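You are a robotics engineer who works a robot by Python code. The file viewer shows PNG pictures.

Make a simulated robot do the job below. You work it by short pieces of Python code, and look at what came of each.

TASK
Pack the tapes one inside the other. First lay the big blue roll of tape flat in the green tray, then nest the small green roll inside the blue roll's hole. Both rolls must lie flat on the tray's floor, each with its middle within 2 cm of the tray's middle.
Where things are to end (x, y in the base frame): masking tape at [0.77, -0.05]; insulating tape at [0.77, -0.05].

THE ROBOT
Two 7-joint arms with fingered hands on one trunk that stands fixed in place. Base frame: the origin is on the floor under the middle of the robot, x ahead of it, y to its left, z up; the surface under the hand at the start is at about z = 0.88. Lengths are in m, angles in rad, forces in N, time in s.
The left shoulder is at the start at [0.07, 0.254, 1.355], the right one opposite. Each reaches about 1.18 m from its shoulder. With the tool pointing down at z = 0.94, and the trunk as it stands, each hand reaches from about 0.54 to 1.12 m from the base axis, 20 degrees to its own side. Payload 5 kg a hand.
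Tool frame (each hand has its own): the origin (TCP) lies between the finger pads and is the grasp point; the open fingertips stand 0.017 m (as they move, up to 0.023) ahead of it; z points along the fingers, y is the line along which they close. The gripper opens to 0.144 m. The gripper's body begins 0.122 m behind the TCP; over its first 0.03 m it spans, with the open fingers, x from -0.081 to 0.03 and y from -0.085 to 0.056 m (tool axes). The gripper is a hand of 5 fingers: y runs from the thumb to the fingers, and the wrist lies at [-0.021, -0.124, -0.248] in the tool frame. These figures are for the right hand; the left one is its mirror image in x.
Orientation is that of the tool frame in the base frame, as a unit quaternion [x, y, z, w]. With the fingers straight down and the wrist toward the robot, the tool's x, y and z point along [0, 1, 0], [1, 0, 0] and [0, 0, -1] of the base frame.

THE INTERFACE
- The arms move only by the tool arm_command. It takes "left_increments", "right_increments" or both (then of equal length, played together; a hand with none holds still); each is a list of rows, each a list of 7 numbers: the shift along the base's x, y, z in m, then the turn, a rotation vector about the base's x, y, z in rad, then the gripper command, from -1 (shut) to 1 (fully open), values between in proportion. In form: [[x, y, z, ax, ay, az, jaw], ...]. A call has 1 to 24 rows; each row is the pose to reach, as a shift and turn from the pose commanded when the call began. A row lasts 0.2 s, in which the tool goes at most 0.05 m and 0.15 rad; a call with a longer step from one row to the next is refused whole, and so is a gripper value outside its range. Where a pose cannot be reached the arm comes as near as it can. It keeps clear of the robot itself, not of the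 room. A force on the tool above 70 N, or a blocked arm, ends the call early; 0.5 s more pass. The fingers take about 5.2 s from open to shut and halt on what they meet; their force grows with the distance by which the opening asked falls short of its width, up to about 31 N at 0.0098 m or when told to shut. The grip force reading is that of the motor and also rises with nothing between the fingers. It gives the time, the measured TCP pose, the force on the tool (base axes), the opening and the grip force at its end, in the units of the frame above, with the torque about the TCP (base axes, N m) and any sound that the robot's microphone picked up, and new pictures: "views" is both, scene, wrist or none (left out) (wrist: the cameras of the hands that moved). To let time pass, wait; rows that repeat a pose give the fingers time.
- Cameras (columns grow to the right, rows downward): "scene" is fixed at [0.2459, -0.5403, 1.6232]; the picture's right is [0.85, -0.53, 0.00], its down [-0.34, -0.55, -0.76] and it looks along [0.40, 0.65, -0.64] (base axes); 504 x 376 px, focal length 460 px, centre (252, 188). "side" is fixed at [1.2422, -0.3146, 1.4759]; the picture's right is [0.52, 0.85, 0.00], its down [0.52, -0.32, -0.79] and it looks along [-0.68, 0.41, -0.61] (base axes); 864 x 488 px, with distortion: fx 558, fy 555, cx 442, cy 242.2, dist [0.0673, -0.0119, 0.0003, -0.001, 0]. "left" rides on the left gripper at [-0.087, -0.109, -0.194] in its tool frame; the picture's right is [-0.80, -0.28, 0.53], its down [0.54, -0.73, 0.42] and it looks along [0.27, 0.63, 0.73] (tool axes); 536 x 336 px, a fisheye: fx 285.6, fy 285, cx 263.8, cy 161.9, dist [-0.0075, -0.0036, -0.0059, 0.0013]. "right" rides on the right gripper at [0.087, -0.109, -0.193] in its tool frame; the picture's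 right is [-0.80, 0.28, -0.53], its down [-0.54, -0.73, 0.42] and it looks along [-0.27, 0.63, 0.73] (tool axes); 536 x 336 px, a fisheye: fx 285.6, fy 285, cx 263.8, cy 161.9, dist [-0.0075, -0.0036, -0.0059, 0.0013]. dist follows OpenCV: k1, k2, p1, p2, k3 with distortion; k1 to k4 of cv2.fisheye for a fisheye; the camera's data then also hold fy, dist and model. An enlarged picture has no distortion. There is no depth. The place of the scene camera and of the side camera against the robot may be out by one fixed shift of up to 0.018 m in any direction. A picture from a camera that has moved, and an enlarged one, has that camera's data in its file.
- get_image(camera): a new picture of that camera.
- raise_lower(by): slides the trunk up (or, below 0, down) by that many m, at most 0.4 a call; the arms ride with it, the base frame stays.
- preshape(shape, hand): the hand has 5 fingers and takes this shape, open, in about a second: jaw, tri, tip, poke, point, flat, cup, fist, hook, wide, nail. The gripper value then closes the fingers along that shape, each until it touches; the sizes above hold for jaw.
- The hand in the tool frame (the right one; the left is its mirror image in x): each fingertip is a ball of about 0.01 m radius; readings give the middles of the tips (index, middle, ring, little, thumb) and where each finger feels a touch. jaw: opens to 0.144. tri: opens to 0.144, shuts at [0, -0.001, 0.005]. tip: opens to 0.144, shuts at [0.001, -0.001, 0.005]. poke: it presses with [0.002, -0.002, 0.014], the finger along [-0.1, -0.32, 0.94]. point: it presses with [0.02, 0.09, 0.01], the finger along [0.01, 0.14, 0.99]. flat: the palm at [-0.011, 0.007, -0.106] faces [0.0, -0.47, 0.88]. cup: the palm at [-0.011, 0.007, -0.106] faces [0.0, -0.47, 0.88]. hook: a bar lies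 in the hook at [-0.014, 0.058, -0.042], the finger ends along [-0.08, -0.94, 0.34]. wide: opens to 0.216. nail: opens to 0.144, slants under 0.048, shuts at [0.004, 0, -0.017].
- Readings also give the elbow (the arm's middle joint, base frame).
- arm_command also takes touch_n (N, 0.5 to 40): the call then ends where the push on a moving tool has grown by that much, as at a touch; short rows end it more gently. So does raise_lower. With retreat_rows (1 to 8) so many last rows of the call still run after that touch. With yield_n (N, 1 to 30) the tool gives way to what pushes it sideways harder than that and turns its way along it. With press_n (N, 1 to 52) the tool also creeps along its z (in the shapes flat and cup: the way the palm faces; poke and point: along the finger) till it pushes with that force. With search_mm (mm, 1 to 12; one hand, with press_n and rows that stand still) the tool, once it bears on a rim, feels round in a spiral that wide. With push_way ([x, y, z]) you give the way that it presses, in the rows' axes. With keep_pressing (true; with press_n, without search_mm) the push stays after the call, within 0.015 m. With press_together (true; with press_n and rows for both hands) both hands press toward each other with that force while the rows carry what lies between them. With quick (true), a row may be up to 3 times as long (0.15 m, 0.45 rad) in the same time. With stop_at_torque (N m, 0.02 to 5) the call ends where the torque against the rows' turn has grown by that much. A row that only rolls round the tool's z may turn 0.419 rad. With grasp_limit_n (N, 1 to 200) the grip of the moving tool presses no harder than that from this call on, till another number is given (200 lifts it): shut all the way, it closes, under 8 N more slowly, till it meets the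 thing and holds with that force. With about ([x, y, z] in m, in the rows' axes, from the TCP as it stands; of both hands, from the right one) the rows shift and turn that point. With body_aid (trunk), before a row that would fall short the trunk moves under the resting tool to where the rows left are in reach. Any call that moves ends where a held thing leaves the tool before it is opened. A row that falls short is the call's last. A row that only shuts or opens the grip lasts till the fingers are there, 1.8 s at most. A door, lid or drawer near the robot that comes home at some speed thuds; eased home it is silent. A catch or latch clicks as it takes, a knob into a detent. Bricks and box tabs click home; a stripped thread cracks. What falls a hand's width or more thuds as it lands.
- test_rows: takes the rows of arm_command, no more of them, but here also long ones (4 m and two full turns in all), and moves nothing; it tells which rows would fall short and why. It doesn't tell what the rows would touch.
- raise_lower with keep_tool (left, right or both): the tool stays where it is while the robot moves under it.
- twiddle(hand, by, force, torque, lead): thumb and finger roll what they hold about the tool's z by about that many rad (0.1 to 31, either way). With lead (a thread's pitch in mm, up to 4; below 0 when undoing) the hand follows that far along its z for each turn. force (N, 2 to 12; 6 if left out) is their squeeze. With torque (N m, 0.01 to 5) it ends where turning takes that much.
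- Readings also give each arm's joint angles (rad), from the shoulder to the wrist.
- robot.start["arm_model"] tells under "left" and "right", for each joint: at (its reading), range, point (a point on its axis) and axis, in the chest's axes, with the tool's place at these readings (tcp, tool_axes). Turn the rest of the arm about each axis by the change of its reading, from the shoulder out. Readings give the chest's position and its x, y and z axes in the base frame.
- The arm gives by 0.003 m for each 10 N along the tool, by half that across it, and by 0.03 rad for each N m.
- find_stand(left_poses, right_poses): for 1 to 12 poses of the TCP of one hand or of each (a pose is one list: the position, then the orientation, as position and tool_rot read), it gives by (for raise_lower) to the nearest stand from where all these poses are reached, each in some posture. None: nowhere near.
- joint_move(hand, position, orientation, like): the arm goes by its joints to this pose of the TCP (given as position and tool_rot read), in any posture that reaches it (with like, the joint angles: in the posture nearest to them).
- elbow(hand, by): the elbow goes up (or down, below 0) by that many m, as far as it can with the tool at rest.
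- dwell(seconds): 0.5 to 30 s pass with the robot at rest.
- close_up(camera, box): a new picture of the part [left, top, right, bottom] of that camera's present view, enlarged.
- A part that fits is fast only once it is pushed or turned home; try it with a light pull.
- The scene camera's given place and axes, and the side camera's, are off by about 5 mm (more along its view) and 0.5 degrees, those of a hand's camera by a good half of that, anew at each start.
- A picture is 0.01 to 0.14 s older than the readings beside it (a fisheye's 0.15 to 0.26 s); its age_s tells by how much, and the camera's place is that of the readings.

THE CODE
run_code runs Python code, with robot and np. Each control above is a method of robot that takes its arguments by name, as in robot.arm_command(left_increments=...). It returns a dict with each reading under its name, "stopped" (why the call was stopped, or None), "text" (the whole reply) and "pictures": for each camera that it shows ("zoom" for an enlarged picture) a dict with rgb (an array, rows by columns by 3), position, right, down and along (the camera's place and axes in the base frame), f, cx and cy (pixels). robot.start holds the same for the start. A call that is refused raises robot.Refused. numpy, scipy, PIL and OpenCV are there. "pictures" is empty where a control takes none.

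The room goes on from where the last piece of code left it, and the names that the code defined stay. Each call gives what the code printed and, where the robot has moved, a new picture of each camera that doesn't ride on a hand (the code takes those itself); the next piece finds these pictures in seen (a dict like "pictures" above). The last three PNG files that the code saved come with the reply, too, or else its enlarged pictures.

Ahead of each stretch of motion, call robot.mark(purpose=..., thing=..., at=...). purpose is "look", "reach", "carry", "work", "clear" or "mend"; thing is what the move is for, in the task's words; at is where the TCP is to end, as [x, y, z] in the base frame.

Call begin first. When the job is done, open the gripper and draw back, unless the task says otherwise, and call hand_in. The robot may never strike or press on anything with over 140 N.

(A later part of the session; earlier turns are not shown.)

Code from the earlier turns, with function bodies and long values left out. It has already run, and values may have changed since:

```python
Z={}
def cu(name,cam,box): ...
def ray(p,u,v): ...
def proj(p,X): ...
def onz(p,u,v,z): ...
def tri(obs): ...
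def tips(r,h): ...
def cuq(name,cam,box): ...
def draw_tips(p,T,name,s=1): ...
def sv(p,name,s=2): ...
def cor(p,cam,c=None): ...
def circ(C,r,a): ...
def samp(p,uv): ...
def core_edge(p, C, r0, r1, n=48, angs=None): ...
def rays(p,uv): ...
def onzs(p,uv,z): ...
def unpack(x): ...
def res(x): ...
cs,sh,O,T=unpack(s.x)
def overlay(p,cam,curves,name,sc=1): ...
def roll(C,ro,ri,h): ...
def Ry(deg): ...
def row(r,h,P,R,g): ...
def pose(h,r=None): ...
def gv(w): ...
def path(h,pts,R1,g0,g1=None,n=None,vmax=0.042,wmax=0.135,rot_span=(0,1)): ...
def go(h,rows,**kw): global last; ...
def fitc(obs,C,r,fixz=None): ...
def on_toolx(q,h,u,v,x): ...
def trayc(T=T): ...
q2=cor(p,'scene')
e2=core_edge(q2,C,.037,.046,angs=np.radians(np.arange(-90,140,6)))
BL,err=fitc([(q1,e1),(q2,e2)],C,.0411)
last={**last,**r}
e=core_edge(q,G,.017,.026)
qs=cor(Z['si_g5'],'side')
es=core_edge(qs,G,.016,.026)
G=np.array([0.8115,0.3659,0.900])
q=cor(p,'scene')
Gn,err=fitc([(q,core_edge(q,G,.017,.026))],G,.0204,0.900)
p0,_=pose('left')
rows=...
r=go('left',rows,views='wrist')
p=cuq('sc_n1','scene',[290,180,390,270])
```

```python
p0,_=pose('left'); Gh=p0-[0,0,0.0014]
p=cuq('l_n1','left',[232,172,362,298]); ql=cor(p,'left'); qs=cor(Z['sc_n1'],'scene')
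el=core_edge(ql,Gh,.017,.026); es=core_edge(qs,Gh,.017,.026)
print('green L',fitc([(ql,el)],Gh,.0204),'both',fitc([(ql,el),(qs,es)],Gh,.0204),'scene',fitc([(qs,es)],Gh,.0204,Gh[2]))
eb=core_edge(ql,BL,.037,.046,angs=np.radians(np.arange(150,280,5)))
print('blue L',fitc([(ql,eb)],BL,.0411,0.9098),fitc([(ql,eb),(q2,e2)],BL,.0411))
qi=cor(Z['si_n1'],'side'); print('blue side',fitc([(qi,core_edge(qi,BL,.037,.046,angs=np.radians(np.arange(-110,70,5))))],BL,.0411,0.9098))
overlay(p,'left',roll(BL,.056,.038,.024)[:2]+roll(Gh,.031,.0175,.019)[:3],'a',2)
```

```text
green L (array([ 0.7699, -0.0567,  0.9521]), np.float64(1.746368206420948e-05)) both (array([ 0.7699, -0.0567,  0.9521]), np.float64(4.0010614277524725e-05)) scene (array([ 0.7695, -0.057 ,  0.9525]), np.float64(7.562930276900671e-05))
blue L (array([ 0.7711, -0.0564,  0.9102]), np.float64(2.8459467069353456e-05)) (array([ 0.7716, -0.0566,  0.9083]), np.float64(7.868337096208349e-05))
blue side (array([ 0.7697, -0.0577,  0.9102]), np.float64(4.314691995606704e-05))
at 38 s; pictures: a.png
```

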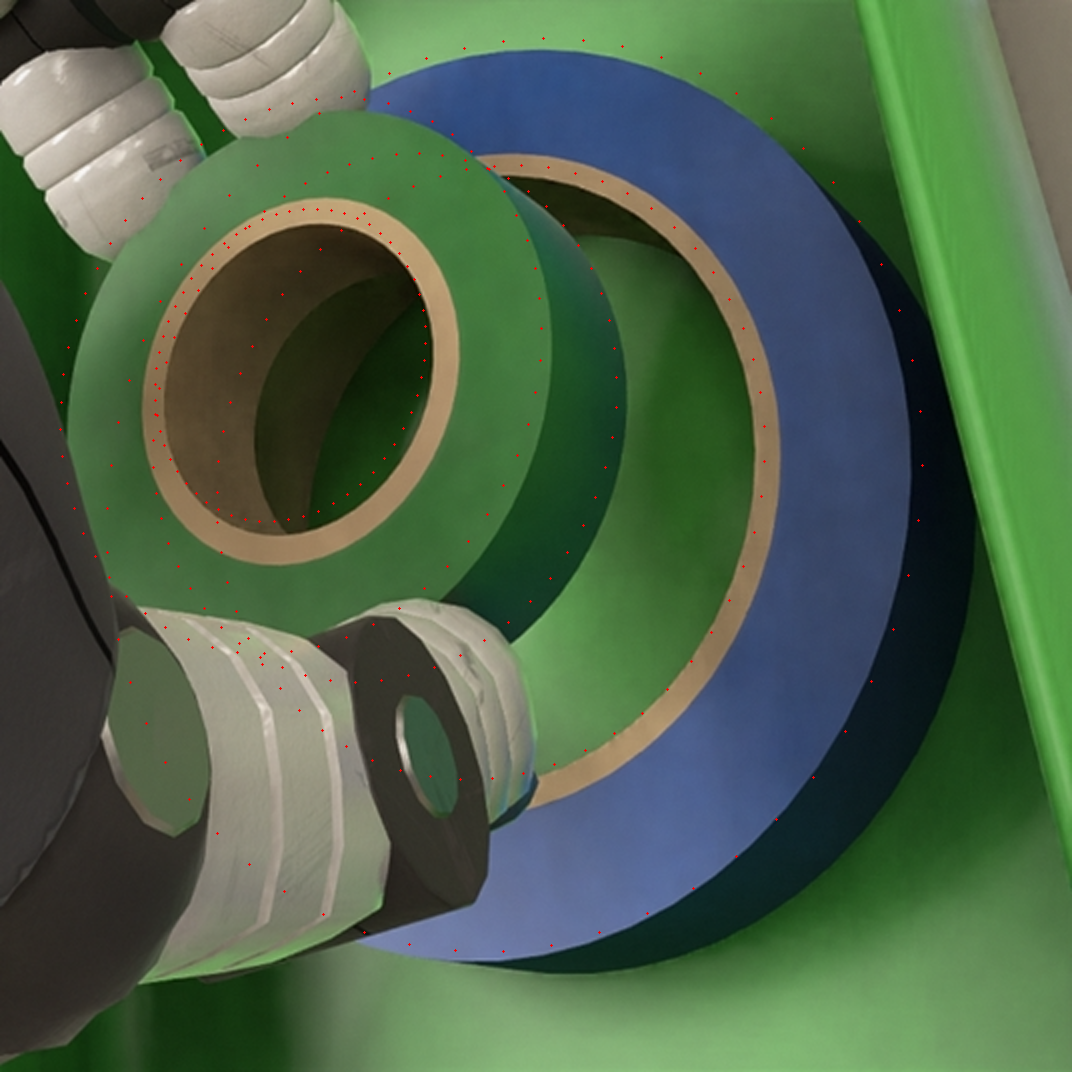

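```python
rows=path('left',[[p0[0]+0.001,p0[1],0.9272]],None,gv(0.048),vmax=0.005)
r=go('left',rows,touch_n=2); print(tips(last,'left'))
p0,_=pose('left'); Gh=p0+[-0.0014,0.0011,-0.0018]
p=cuq('l_n2','left',[222,160,357,295]); ql=cor(p,'left'); sv(p,'a',2)
print('green',fitc([(ql,core_edge(ql,Gh,.017,.026))],Gh,.0204),'blue',fitc([(ql,core_edge(ql,BL,.037,.046,angs=np.radians(np.arange(165,270,5))))],BL,.0411,0.9095))
p=cuq('sc_n2','scene',[290,180,390,270]); sv(p,'c',2)
```

```text
time_s: 39.6
left_position: [0.7717, -0.0577, 0.927]
left_tool_rot: [0.924, 0.383, -0.001, -0.001]
left_contact_force: [0.3, 0.4, -0.1]
left_moment: [-0.01, -0.02, -0.01]
left_grip_width: 0.0531
left_grip_force: 9.5
left_shape: tri
left_fingertips: [[-0.0122, 0.0355, 0.0069], [0.0131, 0.0359, 0.0064], [0.035, -0.006, -0.0926], [0.0521, -0.0076, -0.0998], [0.0002, -0.04, 0.0037]]
left_touch: [[-0.0093, 0.0289, 0.0064], [0.0098, 0.0291, 0.0057], -, -, [0.001, -0.0308, 0.0047]]
left_joint angles: [0.754, 0.232, -0.777, 1.6, 0.668, -1.325, 0.056]
left_elbow: [0.404, 0.3346, 1.0334]
left joints allow a turn about the tool's z of: [2.094, -1.745]
trunk travel left (down, up): [-0.452, 0.488]
chest position: [0.0079, -0.0037, 1.3524]
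[[ 0.7882 -0.0914  0.92  ]
 [ 0.8063 -0.0738  0.9205]
 [ 0.7924 -0.0288  1.0196]
 [ 0.8034 -0.0156  1.0268]
 [ 0.7435 -0.0293  0.9234]]
green (array([ 0.771 , -0.0582,  0.9248]), np.float64(1.8350897897728702e-05)) blue (array([ 0.7704, -0.0582,  0.9102]), np.float64(2.0206839454799116e-05))
at 40 s; pictures: scene, side, a.png, c.png
```

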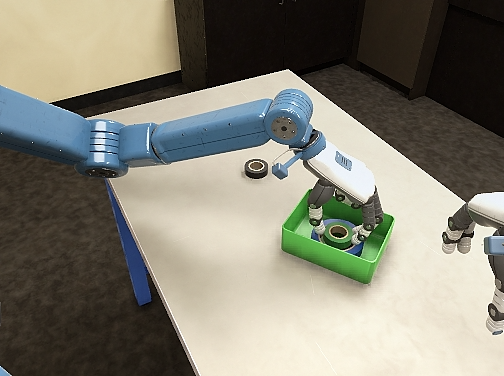

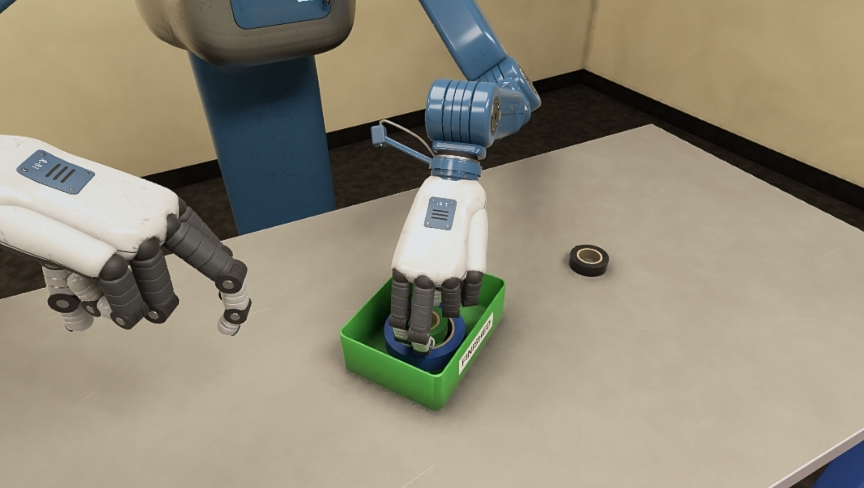

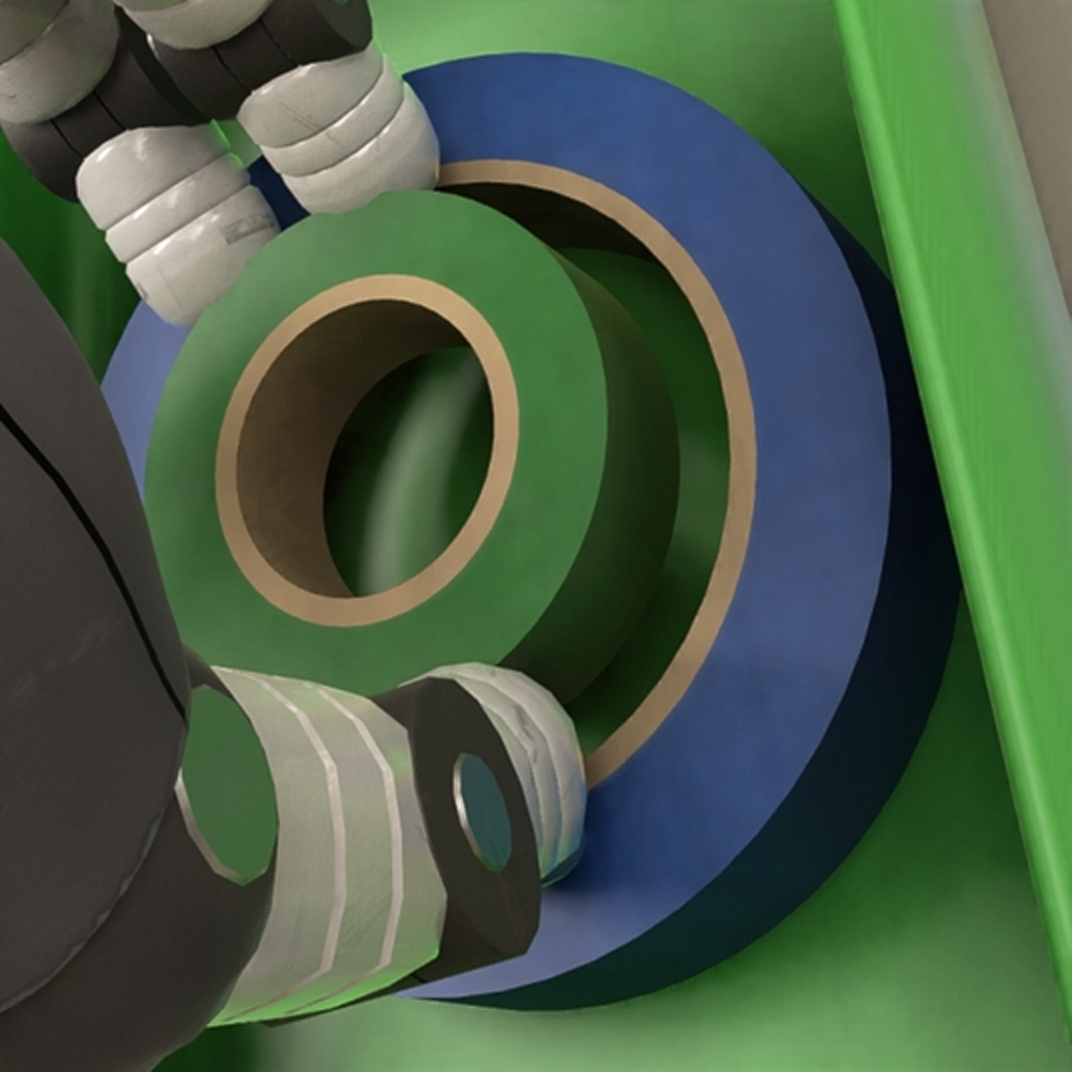

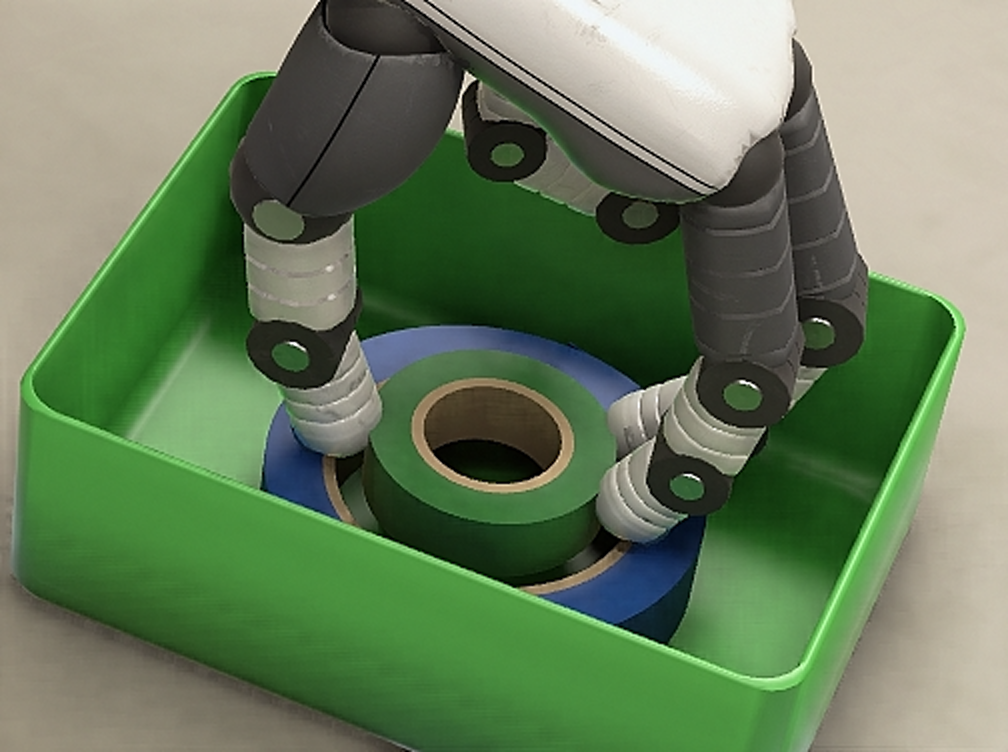

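```python
robot.mark(purpose='clear',thing='small green roll',at=[0.76,0.10,1.10])
r=go('left',[[0,0,0,0,0,0,gv(0.072)]])
p=cuq('l_n3','left',[222,160,357,295]); ql=cor(p,'left'); sv(p,'a',2)
p=cuq('sc_n3','scene',[290,180,390,270]); sv(p,'c',2)
```

```text
time_s: 41.3
left_position: [0.7717, -0.0576, 0.9271]
left_tool_rot: [0.924, 0.383, -0.001, -0.001]
left_contact_force: [0.3, -0.2, 0.1]
left_mean force: [-0.12, -0.22, 0.47]
left_moment: [-0.02, -0.03, 0.01]
left_grip_width: 0.0721
left_grip_force: 0.1
left_shape: tri
left_fingertips: [[-0.0129, 0.0464, 0.0064], [0.0126, 0.0473, 0.0063], [0.0359, -0.0114, -0.0801], [0.051, -0.0133, -0.0897], [0.0002, -0.0475, 0.0054]]
left_touch: [-, [0.0179, 0.0462, 0.0183], -, -, -]
left_joint angles: [0.754, 0.232, -0.777, 1.6, 0.668, -1.325, 0.056]
left_elbow: [0.404, 0.3346, 1.0334]
left joints allow a turn about the tool's z of: [2.094, -1.745]
trunk travel left (down, up): [-0.452, 0.488]
chest position: [0.0078, -0.0037, 1.3524]
at 41 s; pictures: scene, side, a.png, c.png
```

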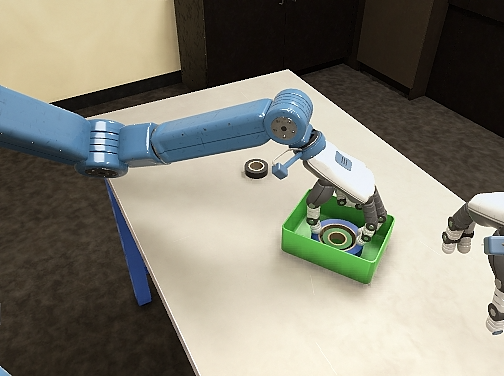

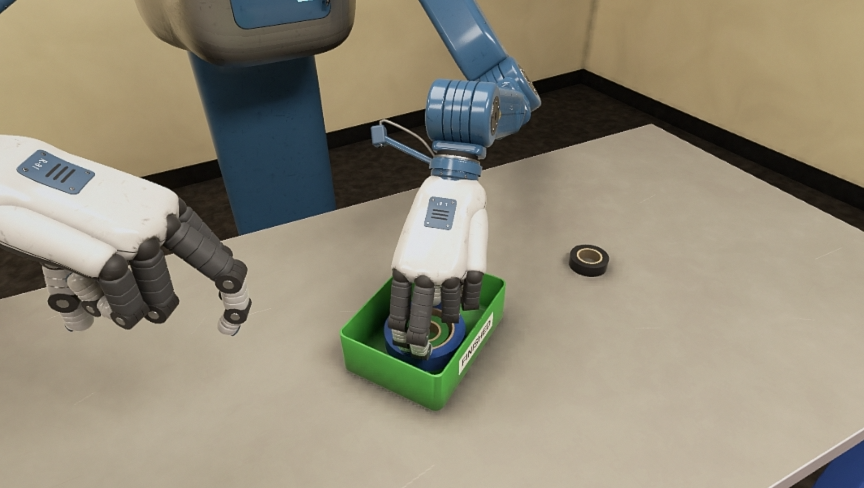

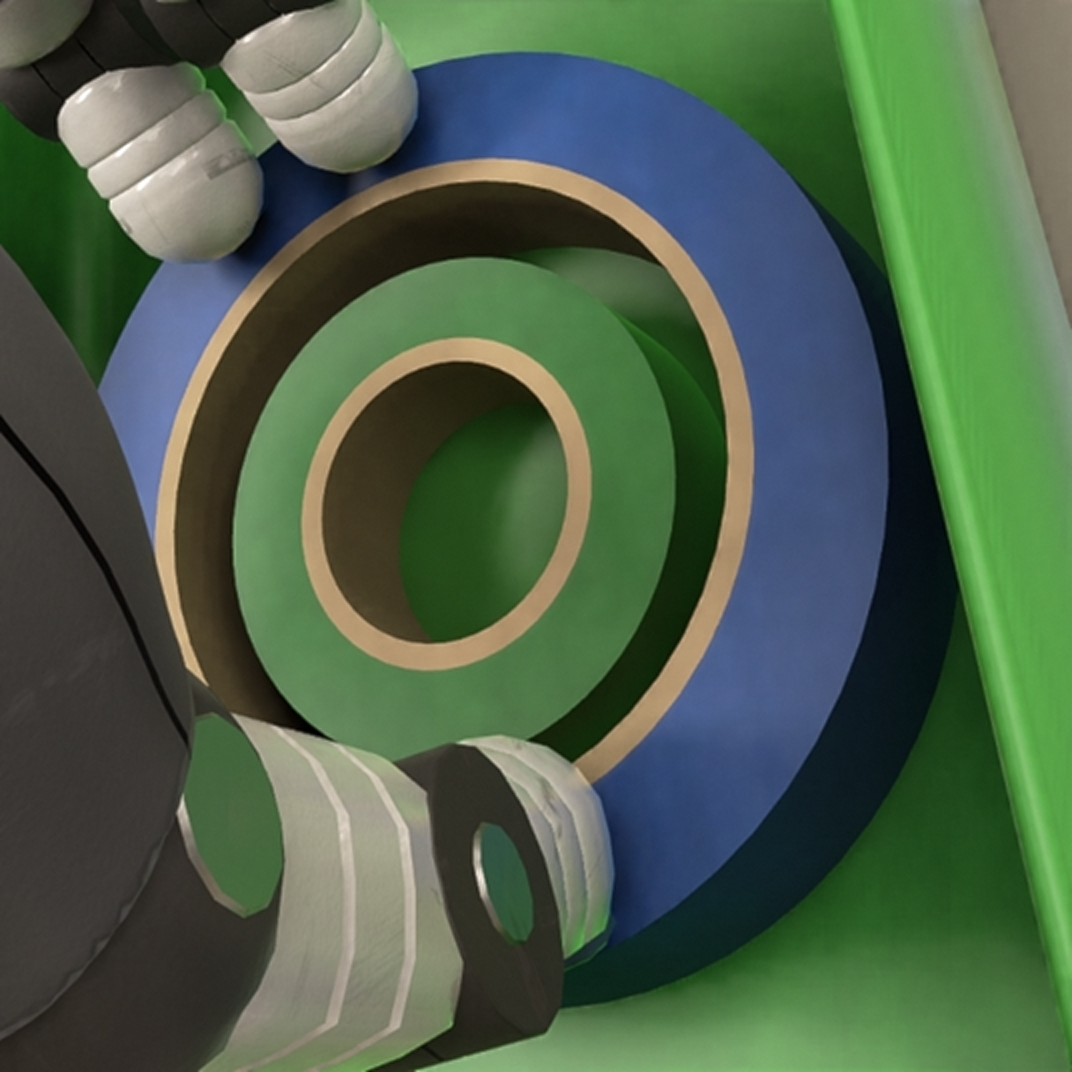

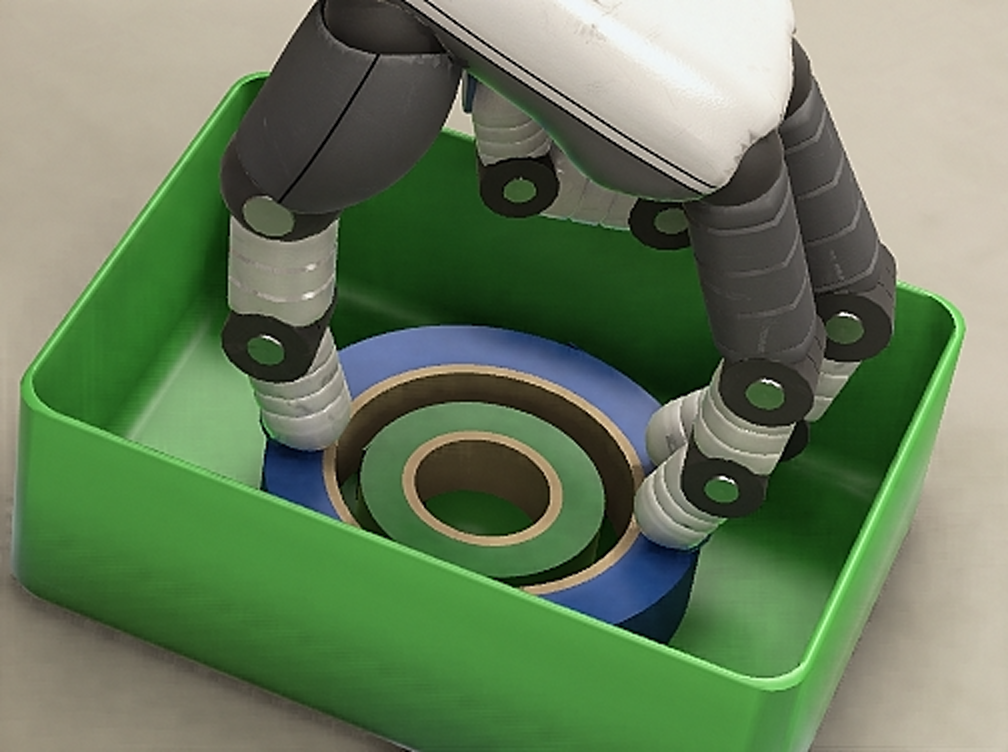

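```python
p0,_=pose('left')
rows=np.array(path('left',[[p0[0],p0[1],0.97],[p0[0],p0[1],1.05],[0.76,0.10,1.10]],None,gv(0.072),vmax=0.03))
n=len(rows); rows[:,6]=np.interp(np.arange(n),[2,n-1],[gv(0.072),gv(0.122)])
r=go('left',rows.tolist())
pi=cuq('si_e','side',[375,285,475,385]); qi=cor(pi,'side'); ps=cuq('sc_e','scene',[302,205,372,270]); qs=cor(ps,'scene')
Ge=BL-[0,0,0.006]
print('green',fitc([(qi,core_edge(qi,Ge,.016,.026)),(qs,core_edge(qs,Ge,.016,.026))],Ge,.0204))
print('blue',fitc([(qi,core_edge(qi,BL,.038,.046)),(qs,core_edge(qs,BL,.038,.046,angs=np.radians(np.arange(-90,140,6))))],BL,.0411))
print('tray',T[:2])
p=cuq('si_e2','side',[325,225,625,425]); overlay(p,'side',trayc()+roll(O['black'],.031,.0175,.019)[:1],'a')
```

```text
time_s: 44.3
left_position: [0.7611, 0.099, 1.0993]
left_tool_rot: [0.924, 0.383, -0.001, -0.001]
left_contact_force: [0.3, 0.1, 0.1]
left_moment: [0.01, -0.02, 0.02]
left_grip_width: 0.1238
left_grip_force: 0.0
left_shape: tri
left_fingertips: [[-0.012, 0.071, 0.0065], [0.0117, 0.0708, 0.0056], [0.0348, -0.0104, -0.0778], [0.0519, -0.0122, -0.0884], [0.0014, -0.072, 0.0051]]
left_joint angles: [0.869, 0.445, -0.559, 1.81, 0.942, -1.595, 0.019]
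left_elbow: [0.4176, 0.4372, 1.0965]
left joints allow a turn about the tool's z of: [2.967, -2.793]
trunk travel left (down, up): [-0.452, 0.488]
chest position: [0.0091, -0.0021, 1.3537]
green (array([ 0.7715, -0.0564,  0.9042]), np.float64(4.0789795734070065e-05))
blue (array([ 0.7701, -0.0579,  0.9102]), np.float64(5.4389647726256485e-05))
tray [ 0.7709 -0.0543]
at 44 s; pictures: scene, side, a.png
```

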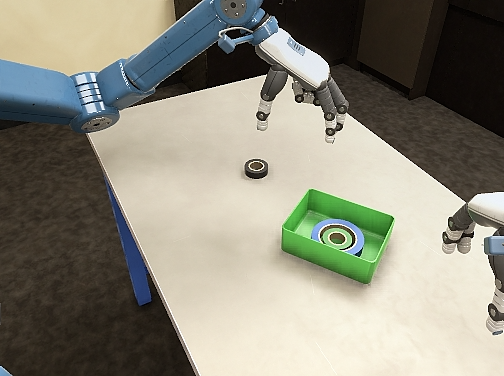

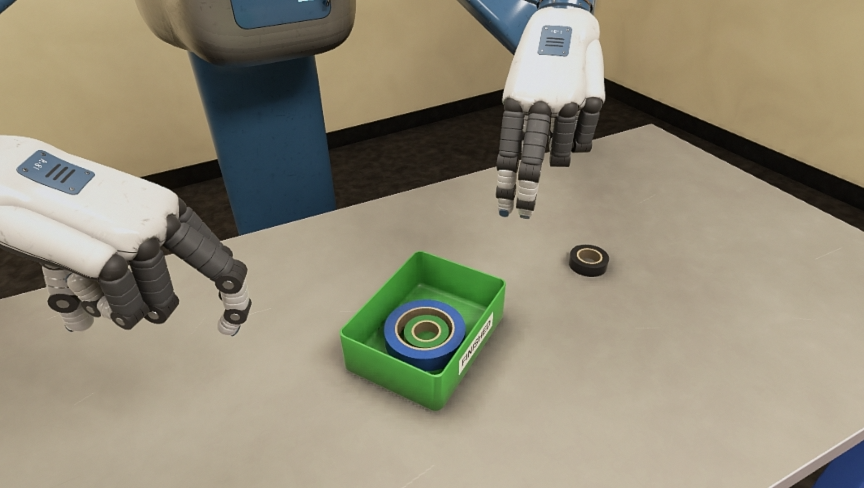

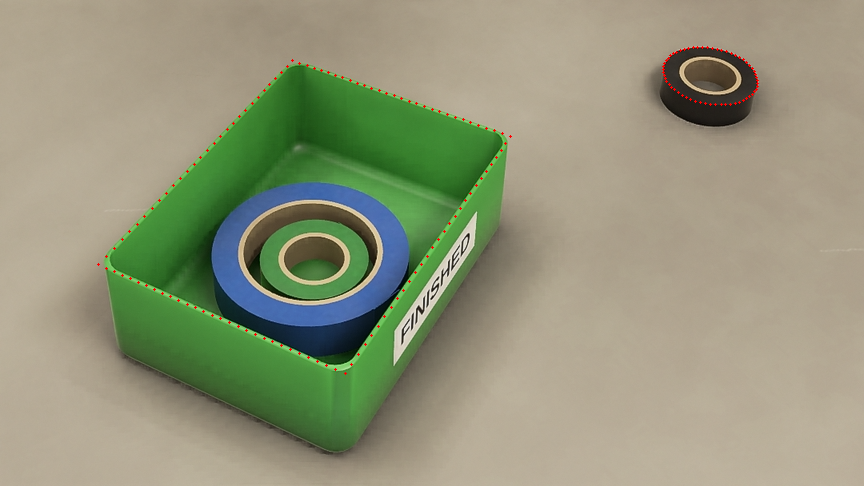

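Request:
hand_in()

```text
Handed in.
```

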